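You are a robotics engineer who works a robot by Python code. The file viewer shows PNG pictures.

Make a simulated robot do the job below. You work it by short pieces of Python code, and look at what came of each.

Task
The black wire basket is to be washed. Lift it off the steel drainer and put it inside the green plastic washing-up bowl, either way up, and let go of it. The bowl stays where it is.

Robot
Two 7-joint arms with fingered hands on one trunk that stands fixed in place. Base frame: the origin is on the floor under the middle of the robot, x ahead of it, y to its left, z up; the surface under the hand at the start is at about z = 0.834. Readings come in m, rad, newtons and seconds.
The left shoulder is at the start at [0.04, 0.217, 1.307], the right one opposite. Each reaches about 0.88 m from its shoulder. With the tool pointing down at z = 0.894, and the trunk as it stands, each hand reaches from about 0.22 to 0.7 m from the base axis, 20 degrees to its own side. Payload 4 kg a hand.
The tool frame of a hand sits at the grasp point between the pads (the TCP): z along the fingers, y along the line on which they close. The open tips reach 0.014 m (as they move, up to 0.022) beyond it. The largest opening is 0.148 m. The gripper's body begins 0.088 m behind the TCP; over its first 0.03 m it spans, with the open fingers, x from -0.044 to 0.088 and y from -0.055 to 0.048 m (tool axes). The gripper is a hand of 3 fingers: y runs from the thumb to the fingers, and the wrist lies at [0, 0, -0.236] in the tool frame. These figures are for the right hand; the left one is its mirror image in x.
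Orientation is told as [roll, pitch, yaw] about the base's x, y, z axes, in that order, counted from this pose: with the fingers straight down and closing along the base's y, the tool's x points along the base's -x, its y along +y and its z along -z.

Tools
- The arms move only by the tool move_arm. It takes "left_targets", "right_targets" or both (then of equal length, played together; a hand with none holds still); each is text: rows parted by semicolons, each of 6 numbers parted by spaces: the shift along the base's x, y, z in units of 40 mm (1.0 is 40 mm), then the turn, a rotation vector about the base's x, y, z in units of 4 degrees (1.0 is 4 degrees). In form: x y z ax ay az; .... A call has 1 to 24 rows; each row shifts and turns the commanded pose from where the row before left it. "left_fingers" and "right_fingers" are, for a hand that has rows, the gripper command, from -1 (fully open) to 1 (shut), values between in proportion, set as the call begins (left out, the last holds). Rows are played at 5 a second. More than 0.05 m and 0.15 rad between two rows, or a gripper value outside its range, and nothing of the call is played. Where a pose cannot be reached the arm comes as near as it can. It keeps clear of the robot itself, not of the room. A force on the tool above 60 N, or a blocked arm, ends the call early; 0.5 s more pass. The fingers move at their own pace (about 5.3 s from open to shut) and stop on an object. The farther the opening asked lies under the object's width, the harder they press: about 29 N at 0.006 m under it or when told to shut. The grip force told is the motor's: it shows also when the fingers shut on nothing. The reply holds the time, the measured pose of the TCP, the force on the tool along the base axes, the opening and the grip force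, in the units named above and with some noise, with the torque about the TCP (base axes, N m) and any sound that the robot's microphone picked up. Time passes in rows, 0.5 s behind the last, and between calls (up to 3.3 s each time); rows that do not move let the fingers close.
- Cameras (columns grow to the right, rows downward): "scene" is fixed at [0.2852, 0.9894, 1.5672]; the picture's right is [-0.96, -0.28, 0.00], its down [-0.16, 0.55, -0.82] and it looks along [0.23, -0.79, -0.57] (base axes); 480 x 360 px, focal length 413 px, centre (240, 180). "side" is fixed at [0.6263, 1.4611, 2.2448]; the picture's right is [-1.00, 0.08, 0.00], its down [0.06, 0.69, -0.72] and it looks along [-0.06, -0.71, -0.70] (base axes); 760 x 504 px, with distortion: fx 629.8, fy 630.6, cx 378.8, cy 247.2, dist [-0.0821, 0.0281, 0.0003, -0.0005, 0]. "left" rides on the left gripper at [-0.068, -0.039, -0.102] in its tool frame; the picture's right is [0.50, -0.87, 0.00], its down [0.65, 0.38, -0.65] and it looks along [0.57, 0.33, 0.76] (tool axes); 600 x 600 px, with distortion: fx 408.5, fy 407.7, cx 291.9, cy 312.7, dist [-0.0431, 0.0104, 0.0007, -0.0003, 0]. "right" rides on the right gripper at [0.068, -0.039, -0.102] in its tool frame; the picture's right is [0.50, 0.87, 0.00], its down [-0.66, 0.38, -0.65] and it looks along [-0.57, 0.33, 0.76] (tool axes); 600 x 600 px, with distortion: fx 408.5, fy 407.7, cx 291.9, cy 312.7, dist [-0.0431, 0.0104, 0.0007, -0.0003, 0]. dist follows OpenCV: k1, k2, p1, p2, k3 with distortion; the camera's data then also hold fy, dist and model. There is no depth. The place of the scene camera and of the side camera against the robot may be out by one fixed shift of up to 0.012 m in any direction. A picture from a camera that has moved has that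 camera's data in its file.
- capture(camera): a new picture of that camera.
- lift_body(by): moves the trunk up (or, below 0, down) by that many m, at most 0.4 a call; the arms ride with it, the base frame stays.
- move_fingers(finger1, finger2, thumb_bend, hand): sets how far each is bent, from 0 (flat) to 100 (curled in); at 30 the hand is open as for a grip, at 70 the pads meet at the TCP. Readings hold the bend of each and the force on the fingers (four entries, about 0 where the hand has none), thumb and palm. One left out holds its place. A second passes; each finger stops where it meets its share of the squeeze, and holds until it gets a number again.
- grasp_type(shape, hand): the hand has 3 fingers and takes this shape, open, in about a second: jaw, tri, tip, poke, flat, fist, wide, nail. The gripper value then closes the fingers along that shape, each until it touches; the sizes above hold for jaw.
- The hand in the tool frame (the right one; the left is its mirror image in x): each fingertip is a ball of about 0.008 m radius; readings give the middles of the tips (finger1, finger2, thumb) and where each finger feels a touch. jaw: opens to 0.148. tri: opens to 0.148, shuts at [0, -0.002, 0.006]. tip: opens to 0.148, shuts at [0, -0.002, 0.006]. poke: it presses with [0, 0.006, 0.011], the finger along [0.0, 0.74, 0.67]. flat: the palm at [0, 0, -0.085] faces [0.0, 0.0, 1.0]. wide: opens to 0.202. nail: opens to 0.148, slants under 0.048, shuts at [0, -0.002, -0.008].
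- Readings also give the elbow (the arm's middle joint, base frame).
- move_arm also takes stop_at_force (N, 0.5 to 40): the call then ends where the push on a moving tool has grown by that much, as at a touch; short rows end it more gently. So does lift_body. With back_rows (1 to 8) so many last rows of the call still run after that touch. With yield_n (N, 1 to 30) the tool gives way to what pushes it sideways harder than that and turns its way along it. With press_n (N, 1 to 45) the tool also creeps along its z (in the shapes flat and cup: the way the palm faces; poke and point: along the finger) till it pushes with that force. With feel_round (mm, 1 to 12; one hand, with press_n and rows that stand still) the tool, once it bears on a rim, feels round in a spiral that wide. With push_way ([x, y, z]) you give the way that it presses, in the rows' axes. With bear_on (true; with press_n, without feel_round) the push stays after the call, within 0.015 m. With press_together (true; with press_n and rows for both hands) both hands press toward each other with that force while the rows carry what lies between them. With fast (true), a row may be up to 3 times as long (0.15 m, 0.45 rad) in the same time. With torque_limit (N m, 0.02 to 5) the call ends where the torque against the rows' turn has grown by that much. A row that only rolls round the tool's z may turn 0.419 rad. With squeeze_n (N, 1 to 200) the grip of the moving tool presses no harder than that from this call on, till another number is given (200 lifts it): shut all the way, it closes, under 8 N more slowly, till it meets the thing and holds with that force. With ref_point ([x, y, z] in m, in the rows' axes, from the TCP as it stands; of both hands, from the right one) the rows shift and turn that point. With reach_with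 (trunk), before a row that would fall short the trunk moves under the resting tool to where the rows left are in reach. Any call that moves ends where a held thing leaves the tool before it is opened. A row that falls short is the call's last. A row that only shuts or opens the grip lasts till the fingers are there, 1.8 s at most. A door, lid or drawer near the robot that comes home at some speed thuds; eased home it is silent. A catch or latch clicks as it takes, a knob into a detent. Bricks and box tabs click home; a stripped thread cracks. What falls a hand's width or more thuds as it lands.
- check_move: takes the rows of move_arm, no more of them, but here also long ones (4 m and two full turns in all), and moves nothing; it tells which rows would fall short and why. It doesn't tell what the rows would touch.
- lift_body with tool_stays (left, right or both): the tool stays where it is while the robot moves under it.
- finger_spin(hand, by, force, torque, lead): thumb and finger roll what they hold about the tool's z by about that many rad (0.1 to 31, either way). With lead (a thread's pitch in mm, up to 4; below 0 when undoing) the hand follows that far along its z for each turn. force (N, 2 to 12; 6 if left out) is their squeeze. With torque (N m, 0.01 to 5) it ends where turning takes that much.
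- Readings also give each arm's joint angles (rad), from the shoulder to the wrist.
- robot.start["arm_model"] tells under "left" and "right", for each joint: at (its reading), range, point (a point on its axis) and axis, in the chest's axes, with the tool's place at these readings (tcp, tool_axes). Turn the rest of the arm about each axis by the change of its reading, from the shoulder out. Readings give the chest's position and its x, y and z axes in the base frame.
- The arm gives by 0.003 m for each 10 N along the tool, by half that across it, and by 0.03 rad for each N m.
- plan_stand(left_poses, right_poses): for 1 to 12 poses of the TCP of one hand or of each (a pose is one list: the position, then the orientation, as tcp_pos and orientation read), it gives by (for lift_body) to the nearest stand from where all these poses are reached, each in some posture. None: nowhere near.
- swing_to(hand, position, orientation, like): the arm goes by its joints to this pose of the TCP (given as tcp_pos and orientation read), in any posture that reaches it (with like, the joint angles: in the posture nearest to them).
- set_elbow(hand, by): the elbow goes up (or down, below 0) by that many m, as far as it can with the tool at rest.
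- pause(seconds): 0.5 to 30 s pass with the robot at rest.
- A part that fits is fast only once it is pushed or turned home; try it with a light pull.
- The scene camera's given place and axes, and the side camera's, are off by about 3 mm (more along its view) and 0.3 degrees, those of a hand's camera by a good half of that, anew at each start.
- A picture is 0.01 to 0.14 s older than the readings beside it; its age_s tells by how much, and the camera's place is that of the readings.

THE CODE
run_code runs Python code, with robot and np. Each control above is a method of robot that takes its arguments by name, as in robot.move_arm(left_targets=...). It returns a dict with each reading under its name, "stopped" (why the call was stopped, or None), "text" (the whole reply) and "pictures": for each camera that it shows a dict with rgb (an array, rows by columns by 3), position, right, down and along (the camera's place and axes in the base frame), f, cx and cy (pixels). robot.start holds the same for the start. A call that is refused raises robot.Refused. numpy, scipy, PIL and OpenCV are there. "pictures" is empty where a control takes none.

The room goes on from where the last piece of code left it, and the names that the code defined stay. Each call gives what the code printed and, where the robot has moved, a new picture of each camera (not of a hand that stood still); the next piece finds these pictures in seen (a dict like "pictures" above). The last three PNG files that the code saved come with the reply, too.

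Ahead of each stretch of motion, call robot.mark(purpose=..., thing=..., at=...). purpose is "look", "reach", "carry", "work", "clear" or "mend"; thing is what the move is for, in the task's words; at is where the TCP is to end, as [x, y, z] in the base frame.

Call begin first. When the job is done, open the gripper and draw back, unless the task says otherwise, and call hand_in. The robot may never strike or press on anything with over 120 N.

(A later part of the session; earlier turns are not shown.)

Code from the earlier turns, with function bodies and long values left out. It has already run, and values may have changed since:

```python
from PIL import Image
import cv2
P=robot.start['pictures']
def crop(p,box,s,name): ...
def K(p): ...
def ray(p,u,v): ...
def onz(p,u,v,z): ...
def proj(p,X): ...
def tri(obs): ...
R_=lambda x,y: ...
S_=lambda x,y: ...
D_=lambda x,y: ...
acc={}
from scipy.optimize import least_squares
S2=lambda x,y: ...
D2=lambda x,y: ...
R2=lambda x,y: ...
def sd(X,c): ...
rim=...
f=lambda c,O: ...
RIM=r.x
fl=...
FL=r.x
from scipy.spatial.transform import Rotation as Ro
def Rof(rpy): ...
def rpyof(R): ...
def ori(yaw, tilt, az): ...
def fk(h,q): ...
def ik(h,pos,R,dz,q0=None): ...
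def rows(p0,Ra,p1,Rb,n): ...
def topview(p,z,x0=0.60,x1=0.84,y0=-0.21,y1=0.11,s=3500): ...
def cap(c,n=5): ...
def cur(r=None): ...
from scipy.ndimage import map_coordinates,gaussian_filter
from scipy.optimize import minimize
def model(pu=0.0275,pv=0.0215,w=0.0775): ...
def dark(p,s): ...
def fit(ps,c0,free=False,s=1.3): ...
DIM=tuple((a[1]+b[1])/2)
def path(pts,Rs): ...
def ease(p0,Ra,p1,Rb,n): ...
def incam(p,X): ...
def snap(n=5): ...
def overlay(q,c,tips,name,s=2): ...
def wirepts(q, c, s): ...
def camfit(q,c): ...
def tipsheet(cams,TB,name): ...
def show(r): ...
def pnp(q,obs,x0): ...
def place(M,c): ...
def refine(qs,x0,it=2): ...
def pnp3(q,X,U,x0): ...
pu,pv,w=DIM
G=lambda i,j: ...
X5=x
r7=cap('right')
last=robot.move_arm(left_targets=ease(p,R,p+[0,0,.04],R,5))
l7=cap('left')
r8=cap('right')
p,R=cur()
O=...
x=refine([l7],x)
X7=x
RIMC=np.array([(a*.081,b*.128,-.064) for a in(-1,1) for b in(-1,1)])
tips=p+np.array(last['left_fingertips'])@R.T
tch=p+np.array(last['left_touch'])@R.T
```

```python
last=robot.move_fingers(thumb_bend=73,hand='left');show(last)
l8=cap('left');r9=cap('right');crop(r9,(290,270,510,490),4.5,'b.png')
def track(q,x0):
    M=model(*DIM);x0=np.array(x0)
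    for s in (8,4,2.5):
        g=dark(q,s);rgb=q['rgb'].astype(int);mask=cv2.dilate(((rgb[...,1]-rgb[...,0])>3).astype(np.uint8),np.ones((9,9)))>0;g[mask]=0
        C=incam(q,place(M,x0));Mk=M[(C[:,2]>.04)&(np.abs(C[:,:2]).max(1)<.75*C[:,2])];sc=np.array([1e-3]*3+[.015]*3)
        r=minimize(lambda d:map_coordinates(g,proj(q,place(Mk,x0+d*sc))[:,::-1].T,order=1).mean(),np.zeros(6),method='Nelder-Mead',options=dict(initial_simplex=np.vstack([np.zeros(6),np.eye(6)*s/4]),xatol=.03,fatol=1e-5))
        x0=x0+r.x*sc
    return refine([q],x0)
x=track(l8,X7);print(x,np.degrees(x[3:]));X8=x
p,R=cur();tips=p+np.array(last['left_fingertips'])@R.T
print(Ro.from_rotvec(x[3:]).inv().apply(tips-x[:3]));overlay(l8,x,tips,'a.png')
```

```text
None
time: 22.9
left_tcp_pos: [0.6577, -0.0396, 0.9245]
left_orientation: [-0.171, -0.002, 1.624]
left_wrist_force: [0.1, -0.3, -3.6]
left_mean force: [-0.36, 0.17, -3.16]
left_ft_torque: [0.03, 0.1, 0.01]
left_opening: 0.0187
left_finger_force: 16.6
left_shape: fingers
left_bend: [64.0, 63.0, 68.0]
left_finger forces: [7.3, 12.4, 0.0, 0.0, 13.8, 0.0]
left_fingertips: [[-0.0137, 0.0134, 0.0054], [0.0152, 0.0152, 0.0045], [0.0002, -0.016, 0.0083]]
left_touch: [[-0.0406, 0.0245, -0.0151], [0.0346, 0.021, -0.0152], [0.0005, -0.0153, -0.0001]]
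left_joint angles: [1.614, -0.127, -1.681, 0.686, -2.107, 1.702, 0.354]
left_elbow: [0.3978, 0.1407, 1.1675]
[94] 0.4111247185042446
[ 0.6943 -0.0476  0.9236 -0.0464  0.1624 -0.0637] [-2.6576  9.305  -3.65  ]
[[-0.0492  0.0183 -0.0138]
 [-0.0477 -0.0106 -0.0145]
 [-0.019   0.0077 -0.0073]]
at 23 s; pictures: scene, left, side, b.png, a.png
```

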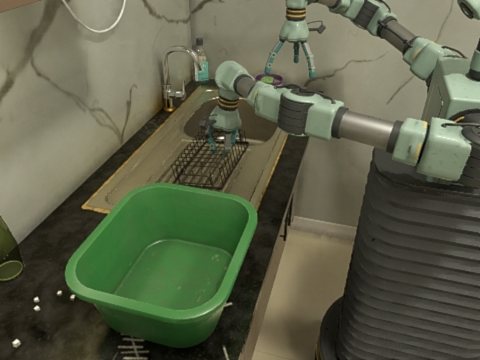

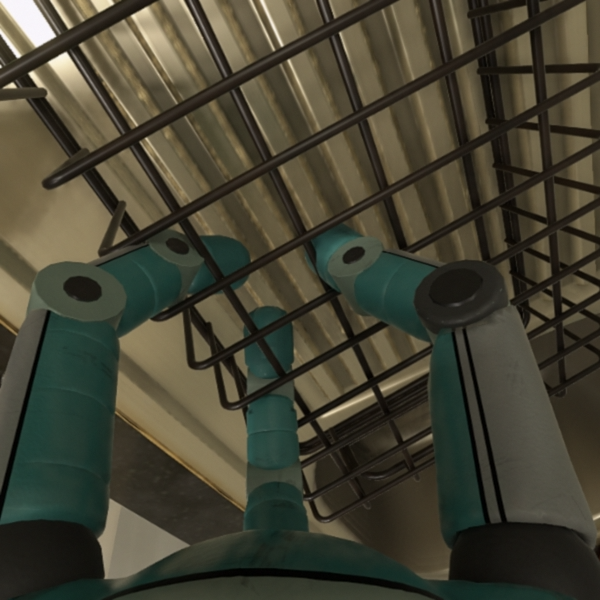

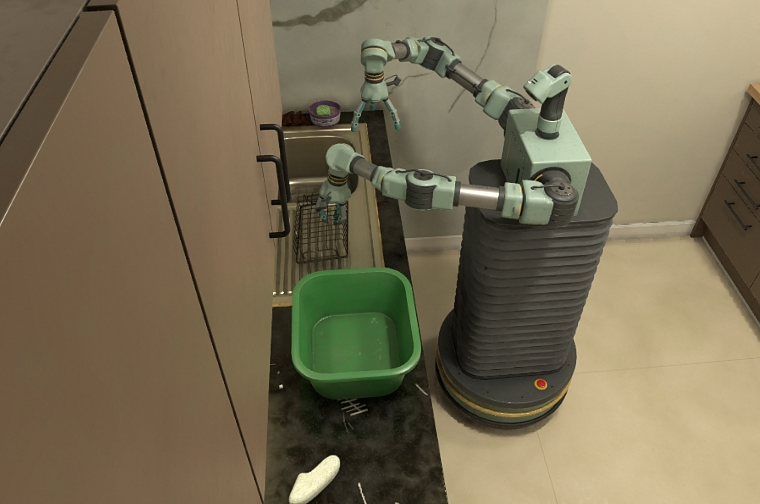

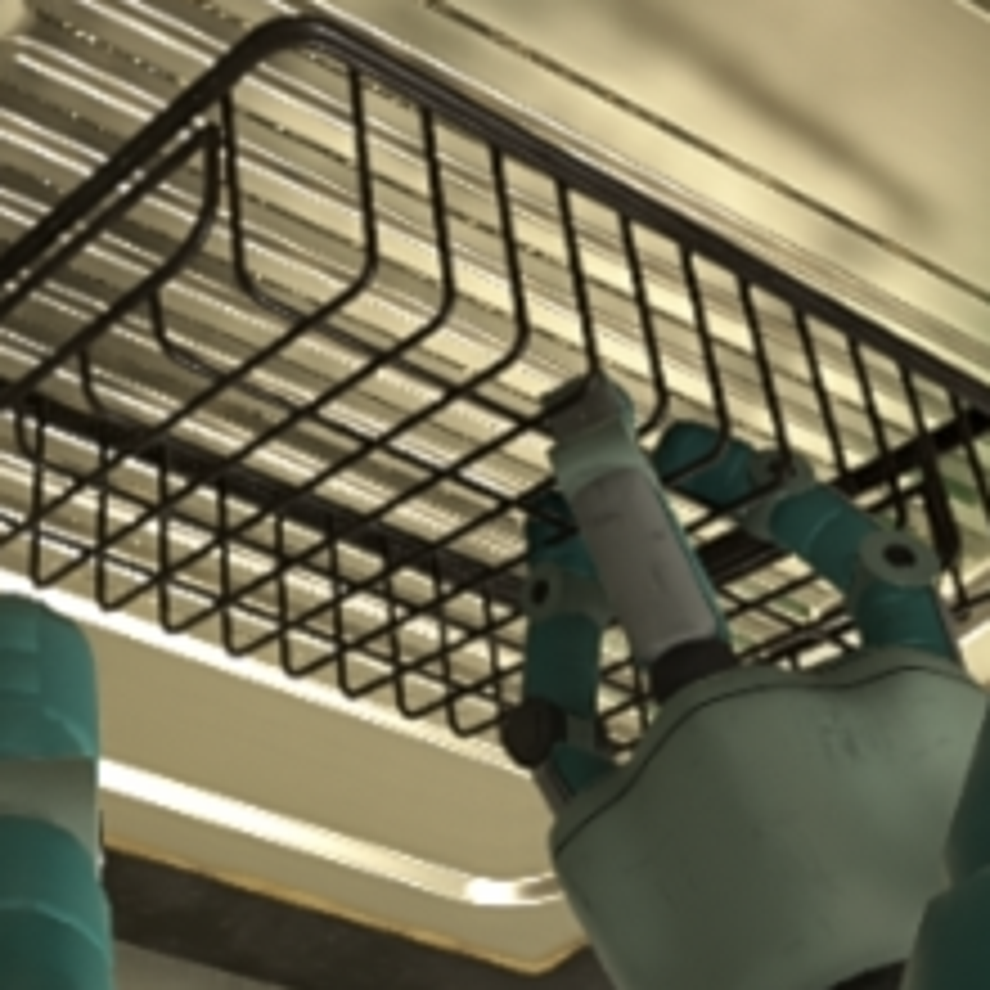

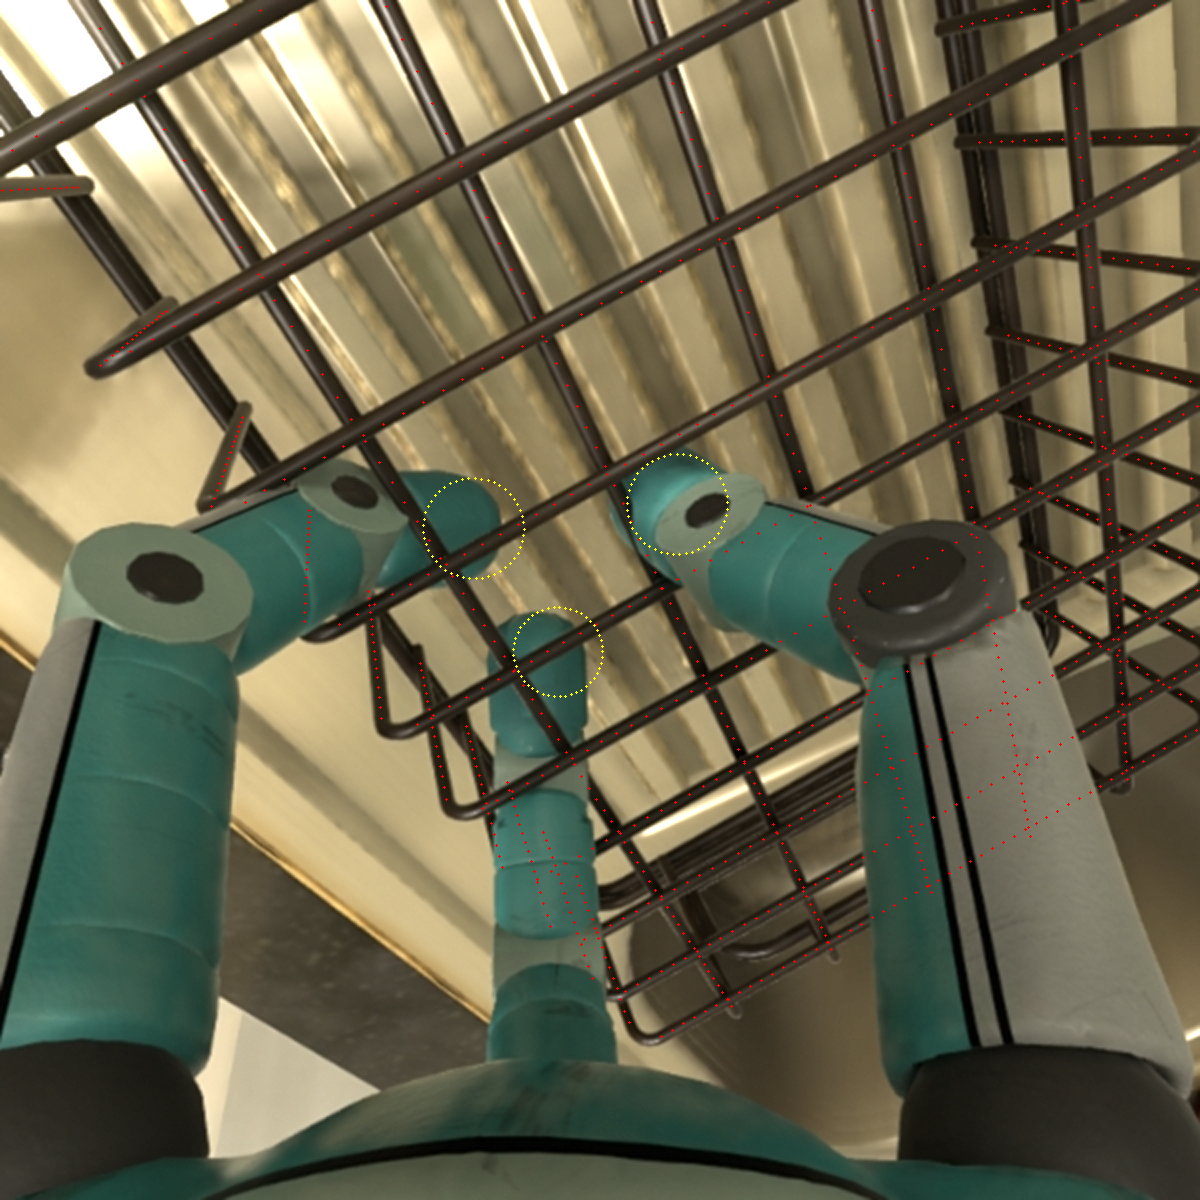

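```python
# correct each camera's pointing by the basket's known start place, then refit the bowl
Bt=np.array([0.7208,-0.0455,0.899,0.048])
def corrected(q,seenpt):
    a=seenpt-q['position'];b=Bt[:3]-q['position'];a/=np.linalg.norm(a);b/=np.linalg.norm(b)
    Q=Ro.from_rotvec(np.cross(a,b));d=dict(q)
    for k in['right','down','along']: d[k]=Q.apply(q[k])
    return d
CC={}
for k,c in dict(side=[.718,-.0435,.9,.048],scene=[.709,-.03,.9,.048],right=[.7228,-.0466,.9,.048]).items():
    ff=fit([acc[k]],np.array(c),s=0.8);print(k,ff);CC[k]=corrected(acc[k],ff[0][:3])
sub=lambda O:[([CC[k] for k in CC if P[k] is o[0]][0],o[1],o[2]) for o in O]
f=lambda c,O:[sd(onz(*o,c[6]),c[:6]) for o in O]
r=least_squares(f,RIM,args=(sub(rim),));print(r.x,np.std(r.fun));RIM=r.x
r=least_squares(f,FL,args=(sub(fl),));print(r.x,np.std(r.fun));FL=r.x
p,R=cur();Q=Ro.from_rotvec(X8[3:]).inv();R1=Q.as_matrix()@R
off=Q.apply(X8[:3]-p);p1=np.r_[RIM[:2]-off[:2],1.085];print(off,p1,R1[:,2])
cp=np.array([p,[0.65,-0.04,1.12],[0.61,0.10,1.11],p1])
tt=np.linspace(0,1,400)[:,None];cv=(1-tt)**3*cp[0]+3*(1-tt)**2*tt*cp[1]+3*(1-tt)*tt**2*cp[2]+tt**3*cp[3]
sl=np.r_[0,np.cumsum(np.linalg.norm(np.diff(cv,axis=0),axis=1))];u=(1-np.cos(np.linspace(0,np.pi,25)))/2
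pts=[np.array([np.interp(t*sl[-1],sl,cv[:,i]) for i in range(3)]) for t in u];Qs=[Ro.from_rotvec(Q.as_rotvec()*min(1,t*1.6)) for t in u]
for a,q in zip(pts,Qs):
    c=q.apply(place(RIMC,X8)-p)+a;print(a,c[:,1].max().round(3),c[:,2].min().round(3))
carry=path(pts,[q.as_matrix()@R for q in Qs]);print(robot.check_move(left_targets=carry)['text'])
```

```text
side (array([ 0.7184, -0.031 ,  0.913 ,  0.0592]), None, np.float64(-0.12172552343528228))
scene (array([ 0.7139, -0.0428,  0.8941,  0.0527]), None, np.float64(-0.04399764149983419))
right (array([ 0.7228, -0.0466,  0.899 ,  0.0498]), None, np.float64(-0.2643811751604937))
[0.6055 0.4282 0.1414 0.1617 0.0652 0.0048 0.9884] 0.0012386225076960924
[0.6056 0.4272 0.1171 0.134  0.0639 0.0027 0.8473] 0.001117270731419513
[ 0.0368 -0.0057  0.0047] [0.5687 0.4339 1.085 ] [ 0.3242  0.0716 -0.9433]
[ 0.6577 -0.0396  0.9245] 0.083 0.841
[ 0.6576 -0.0396  0.927 ] 0.083 0.844
[ 0.6573 -0.0395  0.9345] 0.083 0.852
[ 0.6566 -0.039   0.9468] 0.083 0.865
[ 0.6555 -0.0375  0.9637] 0.085 0.883
[ 0.6537 -0.0339  0.9847] 0.088 0.905
[ 0.6509 -0.0268  1.0089] 0.096 0.931
[ 0.6466 -0.0137  1.0342] 0.109 0.958
[0.6407 0.0074 1.0574] 0.13 0.983
[0.6337 0.036  1.0752] 0.158 1.004
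[0.6263 0.0696 1.0869] 0.192 1.018
[0.6189 0.1059 1.0937] 0.228 1.027
[0.6118 0.1435 1.0971] 0.266 1.033
[0.6052 0.1813 1.0983] 0.304 1.037
[0.599  0.2185 1.098 ] 0.341 1.039
[0.5934 0.2544 1.0968] 0.377 1.038
[0.5883 0.2885 1.0951] 0.411 1.036
[0.5837 0.3201 1.0931] 0.442 1.034
[0.5798 0.3487 1.0912] 0.471 1.032
[0.5764 0.3738 1.0894] 0.496 1.03
[0.5736 0.3949 1.0879] 0.517 1.029
[0.5715 0.4117 1.0867] 0.534 1.027
[0.5699 0.424  1.0857] 0.546 1.026
[0.569  0.4314 1.0852] 0.554 1.026
[0.5687 0.4339 1.085 ] 0.556 1.026
every row is in reach
left fingertips at the last pose, as now bent (base frame): [[0.555, 0.447, 1.077], [0.556, 0.418, 1.076], [0.586, 0.437, 1.084]]
at 23 s; pictures: scene, side
```

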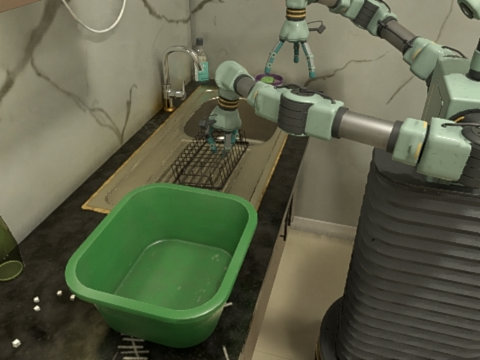

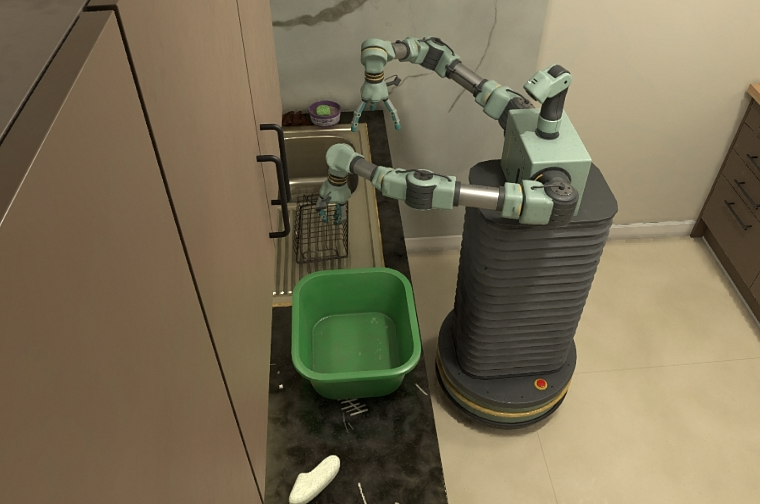

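```python
robot.mark(purpose='carry',thing='black wire basket',at=[float(v) for v in p1])
p8,R8=cur()
last=robot.move_arm(left_targets=carry);show(last)
l9=cap('left');s9=cap('side');c9=cap('scene')
def follow(x,pa,Ra,pb,Rb):
    Q=Ro.from_matrix(Rb@Ra.T);return np.r_[Q.apply(x[:3]-pa)+pb,(Q*Ro.from_rotvec(x[3:])).as_rotvec()]
p,R=cur();x=track(l9,follow(X8,p8,R8,p,R));print(x,np.degrees(x[3:]));X9=x
tips=p+np.array(last['left_fingertips'])@R.T;print(Ro.from_rotvec(x[3:]).inv().apply(tips-x[:3]))
def rr(c):
    cx,cy,a,b,r,th,z=c;L=[]
    for k,(sx,sy) in enumerate([(1,1),(-1,1),(-1,-1),(1,-1)]):
        L+=[(sx*(a-r)+r*np.cos(t),sy*(b-r)+r*np.sin(t),0) for t in np.linspace(k*np.pi/2,(k+1)*np.pi/2,10)]
    L=np.array(L+L[:1]);s=np.r_[0,np.cumsum(np.linalg.norm(np.diff(L,axis=0),axis=1))]
    L=np.stack([np.interp(np.linspace(0,s[-1],160),s,L[:,i]) for i in range(3)],1)
    return Ro.from_euler('z',th).apply(L)+[cx,cy,z]
def draw(q,rgb,sets,name,box,s):
    im=np.clip(cv2.resize(rgb,None,fx=s,fy=s,interpolation=cv2.INTER_CUBIC)*1.4,0,255).astype(np.uint8)
    for X,col in sets:
        C=incam(q,X);ok=(C[:,2]>0.03)&(np.abs(C[:,:2]).max(1)<C[:,2])
        if ok.any():
            for u,v in proj(q,X[ok]): cv2.circle(im,(int((u+.5)*s),int((v+.5)*s)),1,col,-1)
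    Image.fromarray(im).crop([b*s for b in box]).save(name)
BR=rr([0,0,.079,.126,.012,0,-.06])
sets=[(rr(RIM),(255,255,0)),(rr(FL),(0,255,255)),(place(BR,x),(255,0,0))]
draw(l9,l9['rgb'],sets+[(place(model(*DIM),x),(255,0,0))],'a.png',(0,0,600,600),2)
draw(CC['side'],s9['rgb'],sets,'b.png',(280,230,440,410),6);draw(CC['scene'],c9['rgb'],sets,'c.png',(50,130,280,360),4)
```

```text
None
time: 28.9
left_tcp_pos: [0.5671, 0.4348, 1.0871]
left_orientation: [-0.337, -0.034, 1.683]
left_wrist_force: [-0.2, 0.1, -3.2]
left_ft_torque: [0.02, 0.12, 0.01]
left_opening: 0.0187
left_finger_force: 17.1
left_shape: fingers
left_bend: [64.0, 63.0, 68.0]
left_finger forces: [7.4, 12.7, 0.0, 0.1, 13.4, 0.1]
left_fingertips: [[-0.0137, 0.0134, 0.0054], [0.0152, 0.0152, 0.0045], [0.0002, -0.016, 0.0083]]
left_touch: [[-0.0408, 0.0237, -0.015], [0.0351, 0.0214, -0.0151], [0.0016, -0.0153, 0.0001]]
left_joint angles: [2.033, 1.035, -1.763, 1.511, -2.147, 1.843, -0.017]
left_elbow: [0.233, 0.5158, 1.2439]
left joints allow a turn about the tool's z of: [2.967, -3.316]
[30] 0.43090496094319697
[ 0.6045  0.4269  1.0887 -0.0161 -0.0048  0.0014] [-0.9226 -0.2737  0.0821]
[[-0.0498  0.0208 -0.0101]
 [-0.0485 -0.0081 -0.0113]
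 [-0.0196  0.0098 -0.0039]]
at 29 s; pictures: scene, left, side, a.png, b.png, c.png
```

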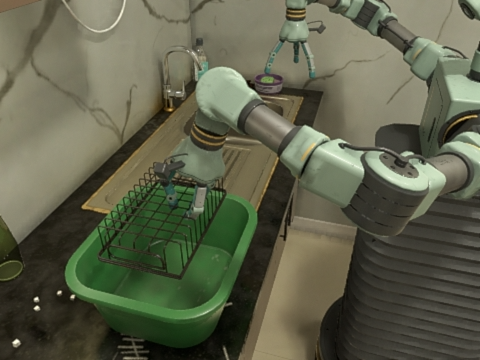

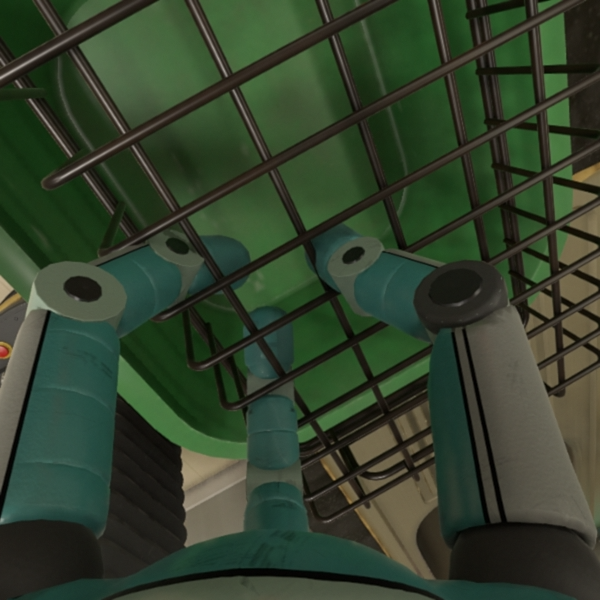

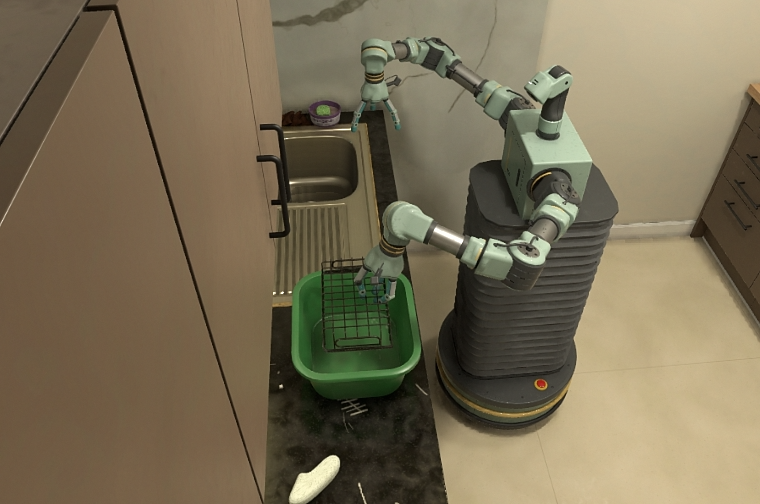

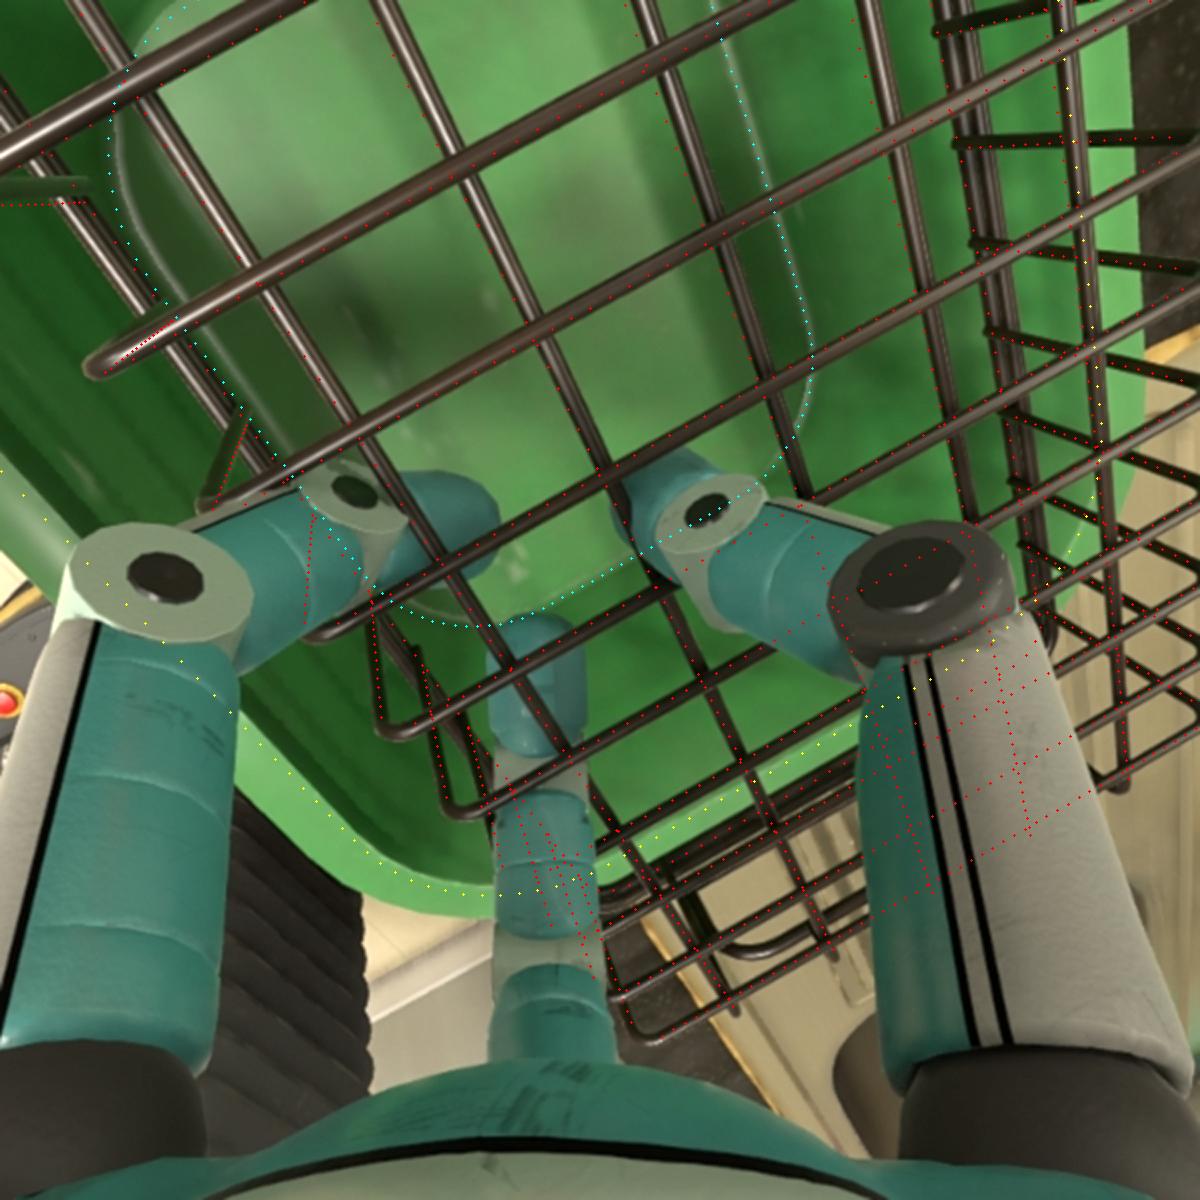

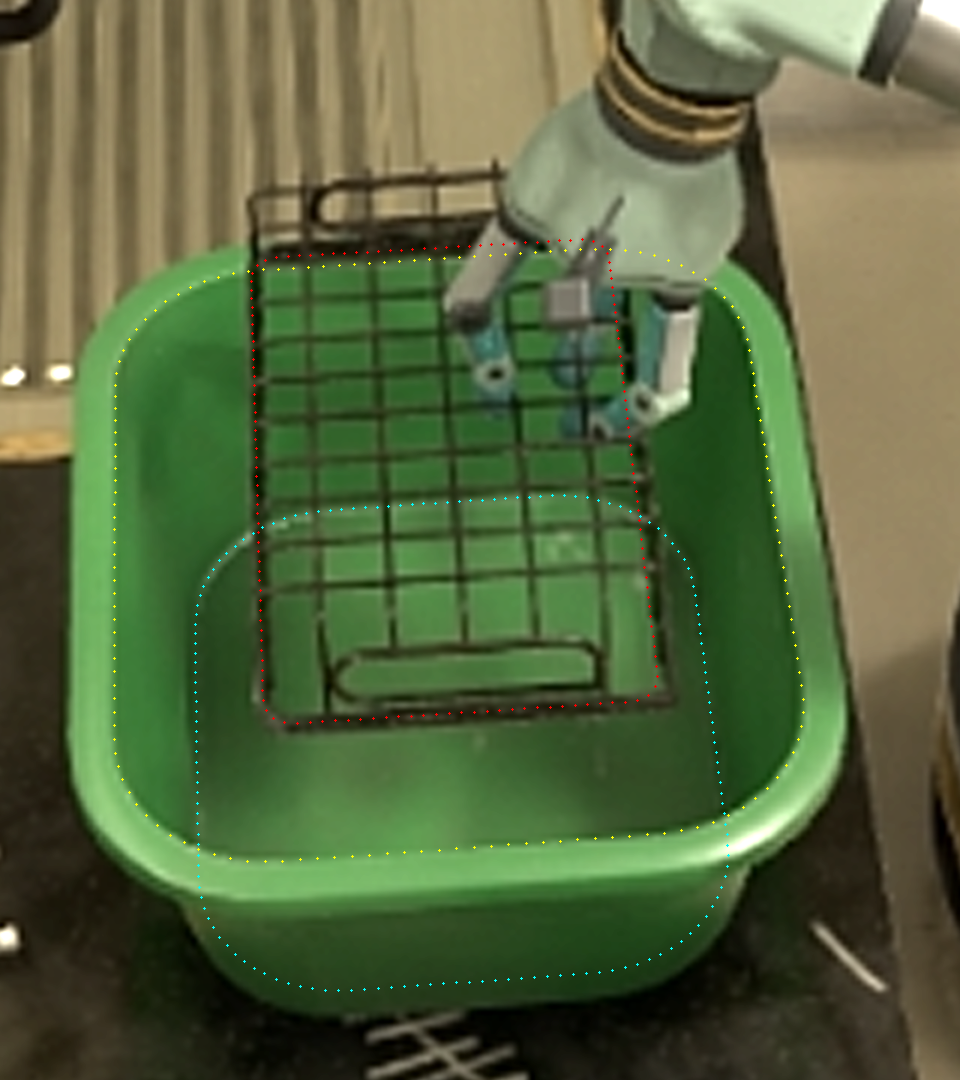

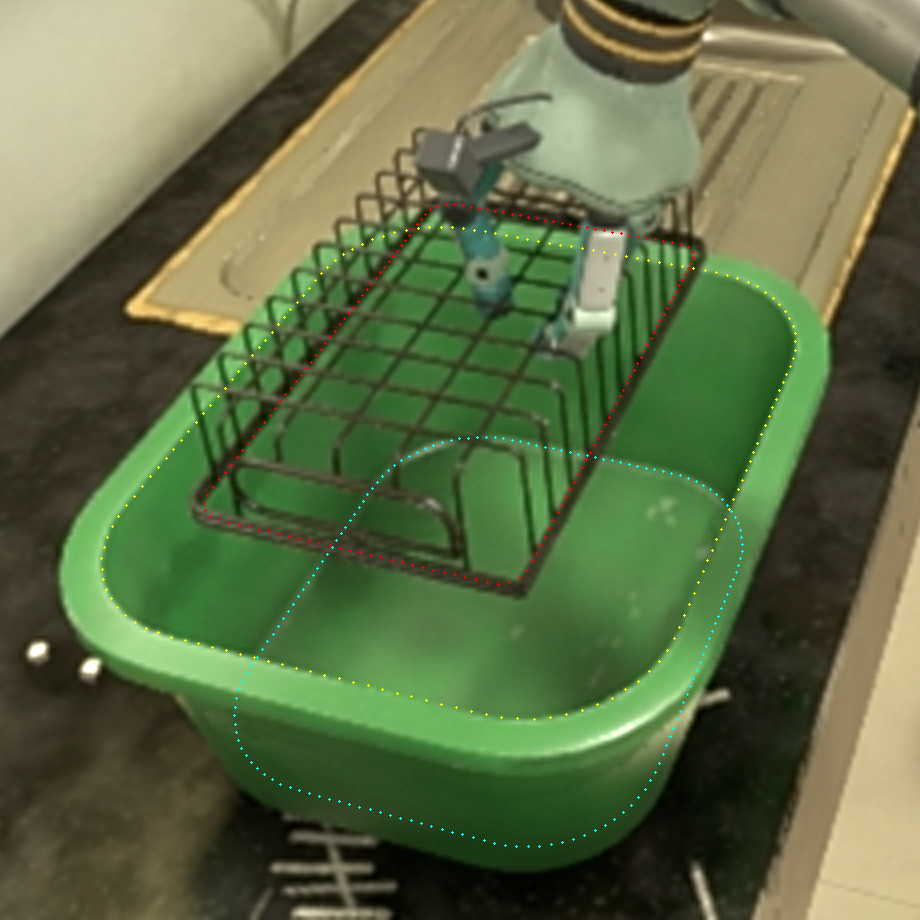

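```python
p,R=cur();p9,R9=p.copy(),R.copy();pe=p+[0.004,0,-0.195]
print(robot.check_move(left_targets=rows(p,R,pe,R,4))['text'])
robot.mark(purpose='carry',thing='black wire basket',at=[float(v) for v in pe+[0,0,.005]])
last=robot.move_arm(left_targets=ease(p,R,p+[0.004,0,-0.16],R,10));print(last['stopped'],last['left_tcp_pos'],last['left_wrist_force'])
if last['stopped'] is None and last['left_wrist_force'][2]<-1.8:
    last=robot.move_arm(left_targets='; '.join(['0 0 -0.07 0 0 0']*13),stop_at_force=2.5)
show(last)
l10=cap('left');s10=cap('side');c10=cap('scene')
p,R=cur();x=follow(X8,p8,R8,p,R);print(x)
sets=[(rr(RIM),(255,255,0)),(place(BR,x),(255,0,0))]
draw(CC['side'],s10['rgb'],sets,'b.png',(280,230,440,410),6);draw(CC['scene'],c10['rgb'],sets,'c.png',(50,130,280,360),4)
draw(l10,l10['rgb'],[],'a.png',(0,0,600,600),2)
```

```text
every row is in reach
left fingertips at the last pose, as now bent (base frame): [[0.559, 0.447, 0.882], [0.56, 0.418, 0.881], [0.59, 0.437, 0.888]]
None [0.57, 0.4352, 0.927] [0.4, -0.3, -3.0]
stopped in row 5 (left hand): the force on the tool changed by as much as was asked; the commanded pose now lies on the row's line, as far along as the tool got
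time: 32.8
left_tcp_pos: [0.5729, 0.4346, 0.921]
left_orientation: [-0.339, -0.035, 1.684]
left_wrist_force: [-2.5, 1.0, -2.1]
left_ft_torque: [0.04, 0.14, 0.08]
left_opening: 0.0182
left_finger_force: 17.6
left_shape: fingers
left_bend: [64.0, 63.0, 68.0]
left_finger forces: [9.1, 12.4, 0.0, 0.0, 14.4, 0.0]
left_fingertips: [[-0.0137, 0.0134, 0.0054], [0.0147, 0.0177, 0.0039], [0.0002, -0.016, 0.0083]]
left_touch: [[-0.0402, 0.0243, -0.015], [0.0344, 0.0206, -0.0129], [0.0017, -0.016, 0.0006]]
left_joint angles: [1.651, 1.093, -1.721, 1.609, -2.199, 1.468, 0.246]
left_elbow: [0.2349, 0.5277, 1.1668]
left joints allow a turn about the tool's z of: [3.316, -3.142]
stopped in row 5 (left hand): the force on the tool changed by as much as was asked; the commanded pose now lies on the row's line, as far along as the tool got
[ 0.6096  0.4286  0.9258  0.001  -0.0021 -0.0069]
at 33 s; pictures: scene, left, side, b.png, c.png, a.png
```

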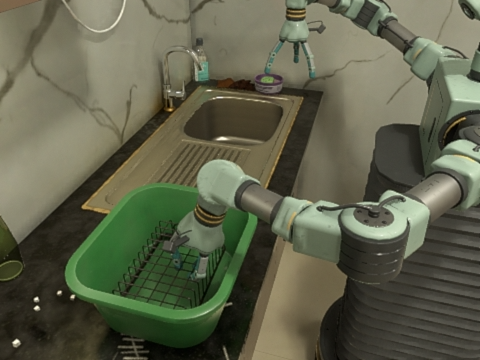

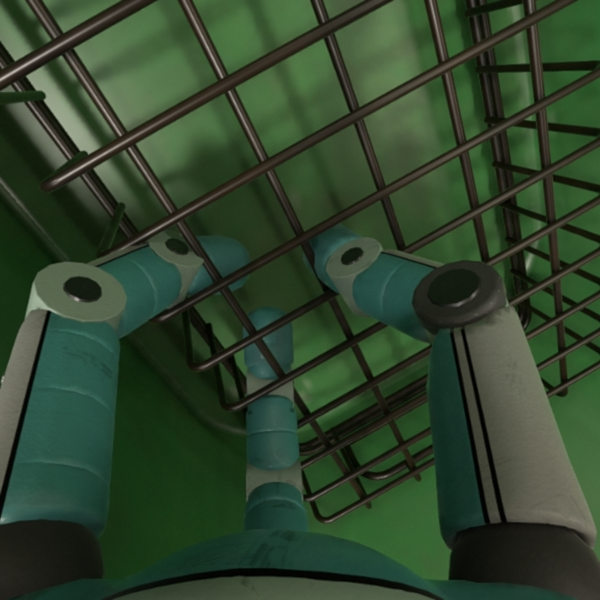

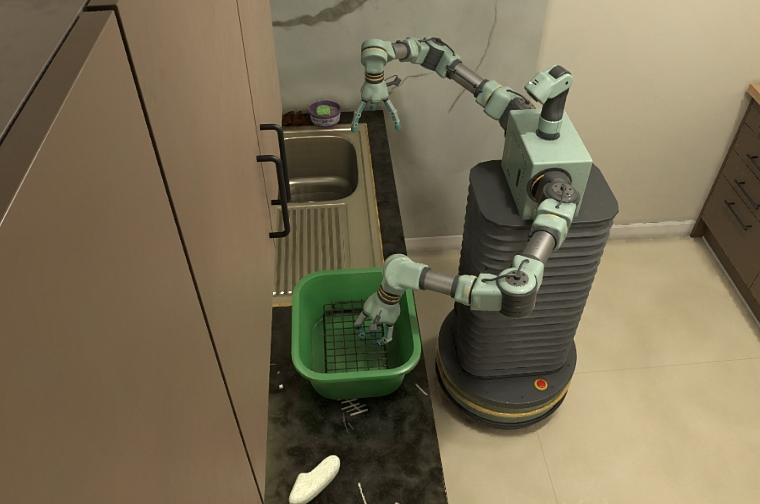

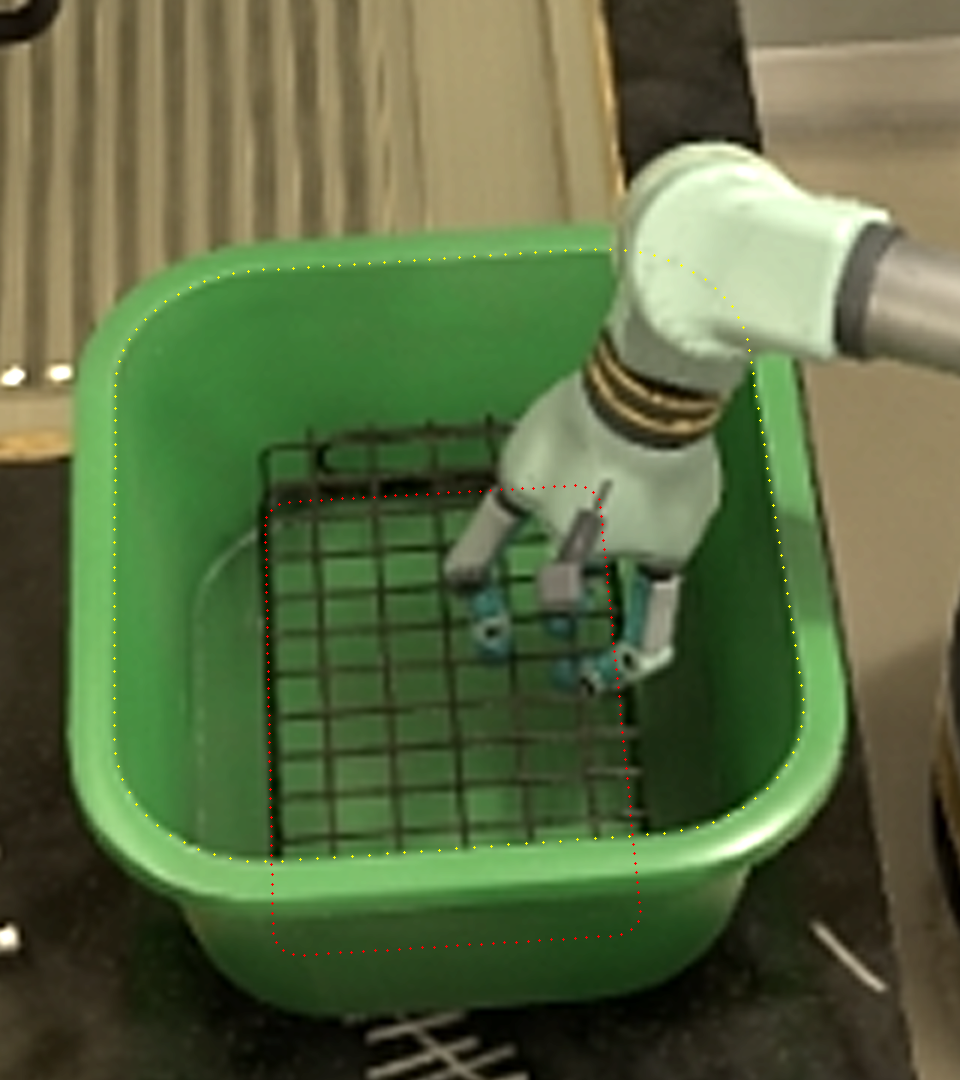

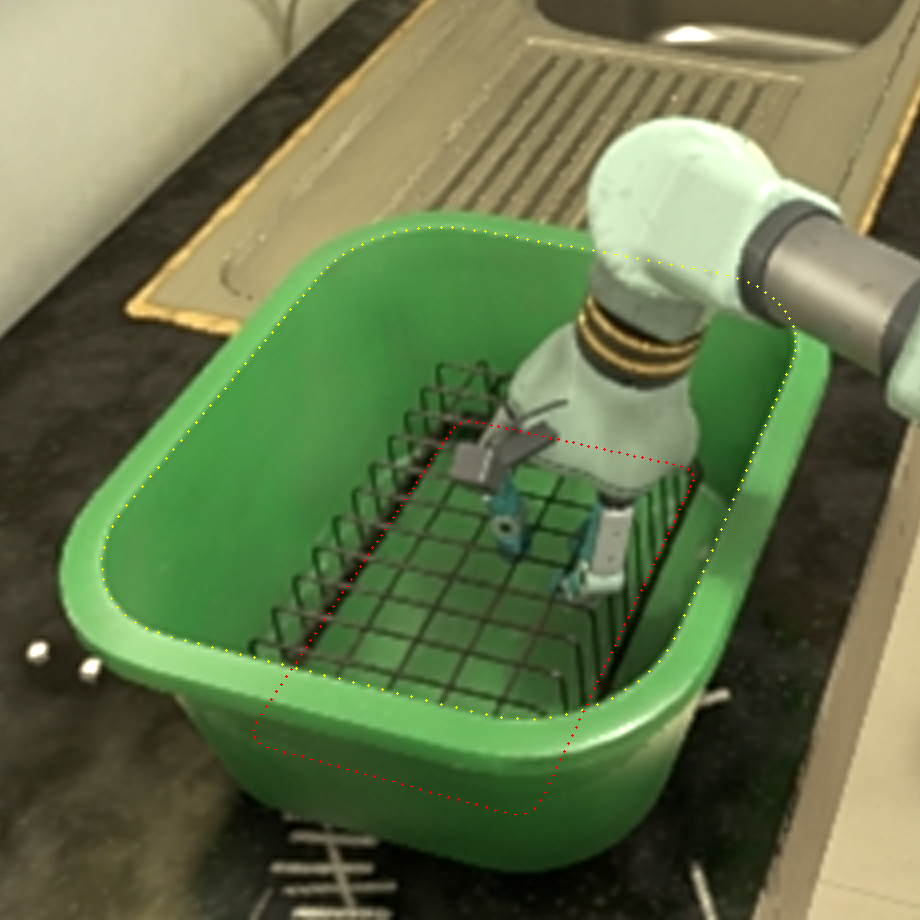

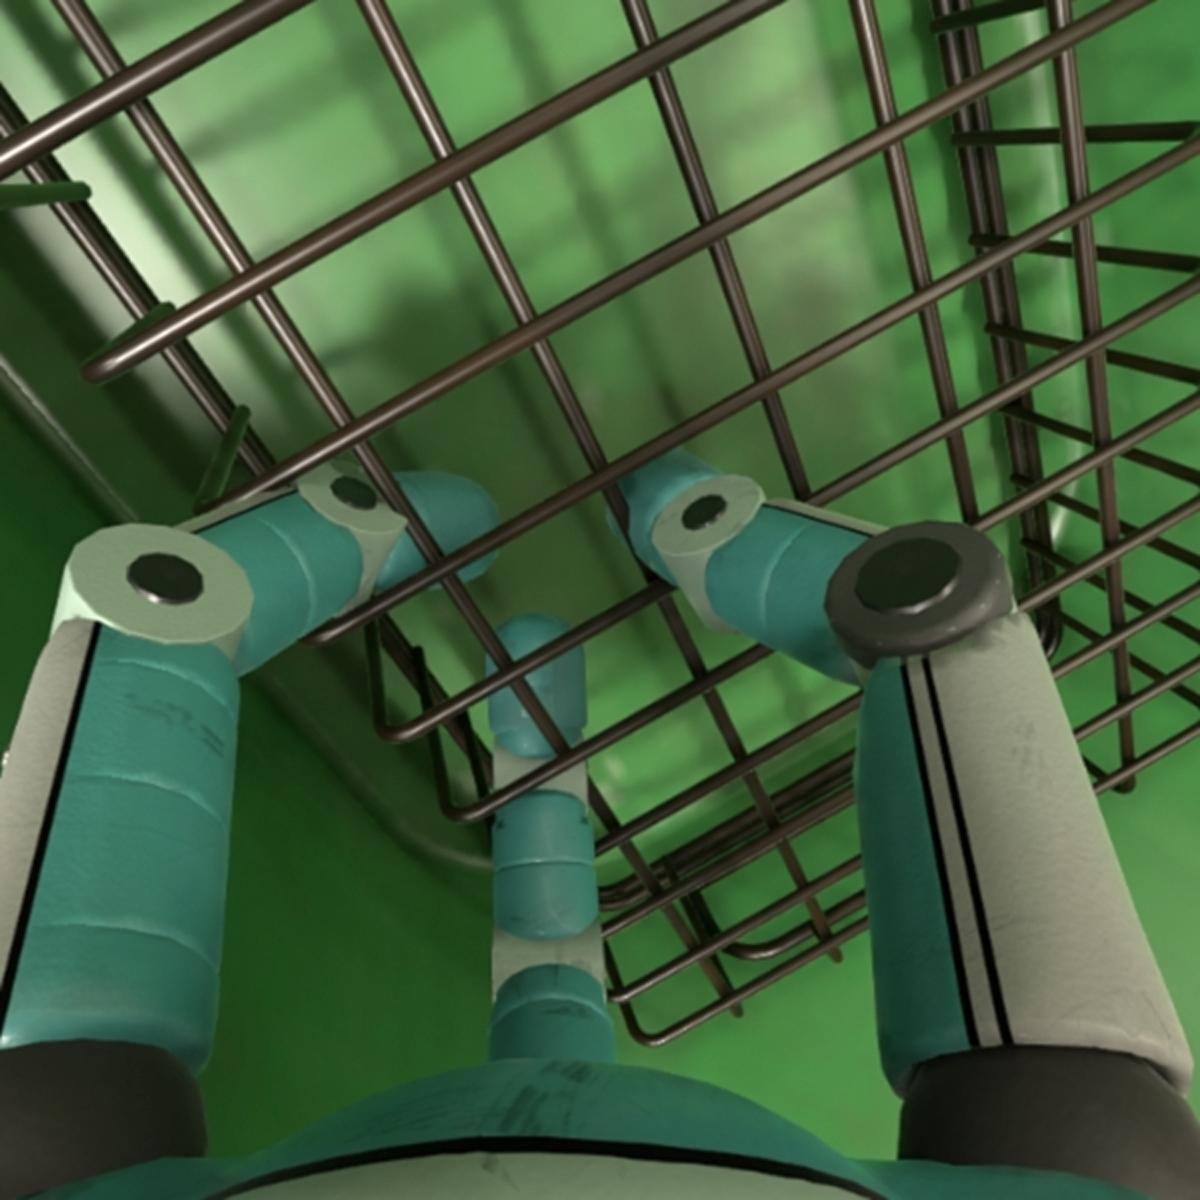

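```python
O=[(G(-1,3),455,168),(G(-1,2),535,333),(G(-1,1),607,479),(G(0,3),657,57),(G(0,2),714,232),(G(0,1),768,388),(G(1,2),890,137),(G(1,1),926,297),(G(2,2),1066,40),(G(2,1),1082,212),(G(-2,3),257,283),(G(-2,2),358,433),(G(-2,1),443,569),(G(-2,0),512,672),(G(-2,-1),569,760),(G(-1,-1),704,680),(G(-1,-2),744,764),(G(-2,4),130,90),
((-w,4*pv,-.057),87,192),((-w,3*pv,-.057),168,308),((-w,2*pv,-.057),242,411),((w,2*pv,-.057),955,139),((w,pv,-.057),974,241),((w,0,-.057),990,329)]
x=pnp3(l10,[o[0] for o in O],[(o[1]/2-.5,o[2]/2-.5) for o in O],follow(X8,p8,R8,*cur()));print(x);X10=x
L9=lambda u,v:(l9,u/2-.5,v/2-.5);L10=lambda u,v:(l10,u/2-.5,v/2-.5)
f9=[L9(*a) for a in [(175,8),(135,55),(118,140),(135,230),(165,285),(230,375),(290,453),(400,598),(465,625),(575,588),(765,468),(800,425),(812,370),(800,285),(760,150),(730,60)]]
f10=[L10(*a) for a in [(3,362),(65,440),(128,517),(280,700),(350,785),(420,848),(485,865),(660,828),(800,748),(1058,535),(1080,470),(1070,310),(1052,180),(1038,80)]]
r=least_squares(f,FL,args=(f9+f10,));print(r.x,r.fun.round(4));FL2=r.x
r=least_squares(lambda c:f(np.r_[c[:2],FL2[2:5],c[2],FL2[6]],f10),[*FL2[:2],0]);print(r.x,r.fun.round(4))
print([onz(*o,FL2[6]).round(4) for o in f10])
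draw(l10,l10['rgb'],[(rr(FL2),(0,255,255)),(place(rr([0,0,.0825,.129,.012,0,-.06]),x),(255,0,0))],'a.png',(0,0,600,600),2)
Image.fromarray(topview(acc['right'],0.839)).save('b.png')
```

```text
res 24.80283623023155
[ 0.6072  0.4294  0.9256 -0.1095  0.0244 -0.0467]
[ 0.6089  0.4269  0.1185  0.1356  0.0628 -0.0106  0.8396] [ 0.0006  0.0004 -0.0012 -0.0005  0.0006  0.     -0.0018 -0.001   0.0022
  0.0016 -0.0023  0.0005 -0.0005  0.0012  0.0006 -0.001  -0.0013 -0.0006
 -0.0002  0.001   0.002   0.0016 -0.0004 -0.0004 -0.0011 -0.0002  0.0013
  0.001  -0.0005 -0.0014]
[ 0.6088  0.4272 -0.019 ] [-0.0008 -0.0003  0.      0.0007  0.0014  0.0011 -0.0005  0.0003 -0.0009
  0.0003  0.0019  0.0014 -0.0004 -0.0015]
[array([0.4924, 0.5005, 0.8396]), array([0.4916, 0.4825, 0.8396]), array([0.4909, 0.4625, 0.8396]), array([0.4891, 0.4038, 0.8396]), array([0.4877, 0.3694, 0.8396]), array([0.4907, 0.3363, 0.8396]), array([0.5029, 0.3169, 0.8396]), array([0.5567, 0.2923, 0.8396]), array([0.6108, 0.2924, 0.8396]), array([0.7154, 0.3182, 0.8396]), array([0.7258, 0.3373, 0.8396]), array([0.728 , 0.3891, 0.8396]), array([0.7269, 0.4249, 0.8396]), array([0.7263, 0.4487, 0.8396])]
at 33 s; pictures: a.png, b.png
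```

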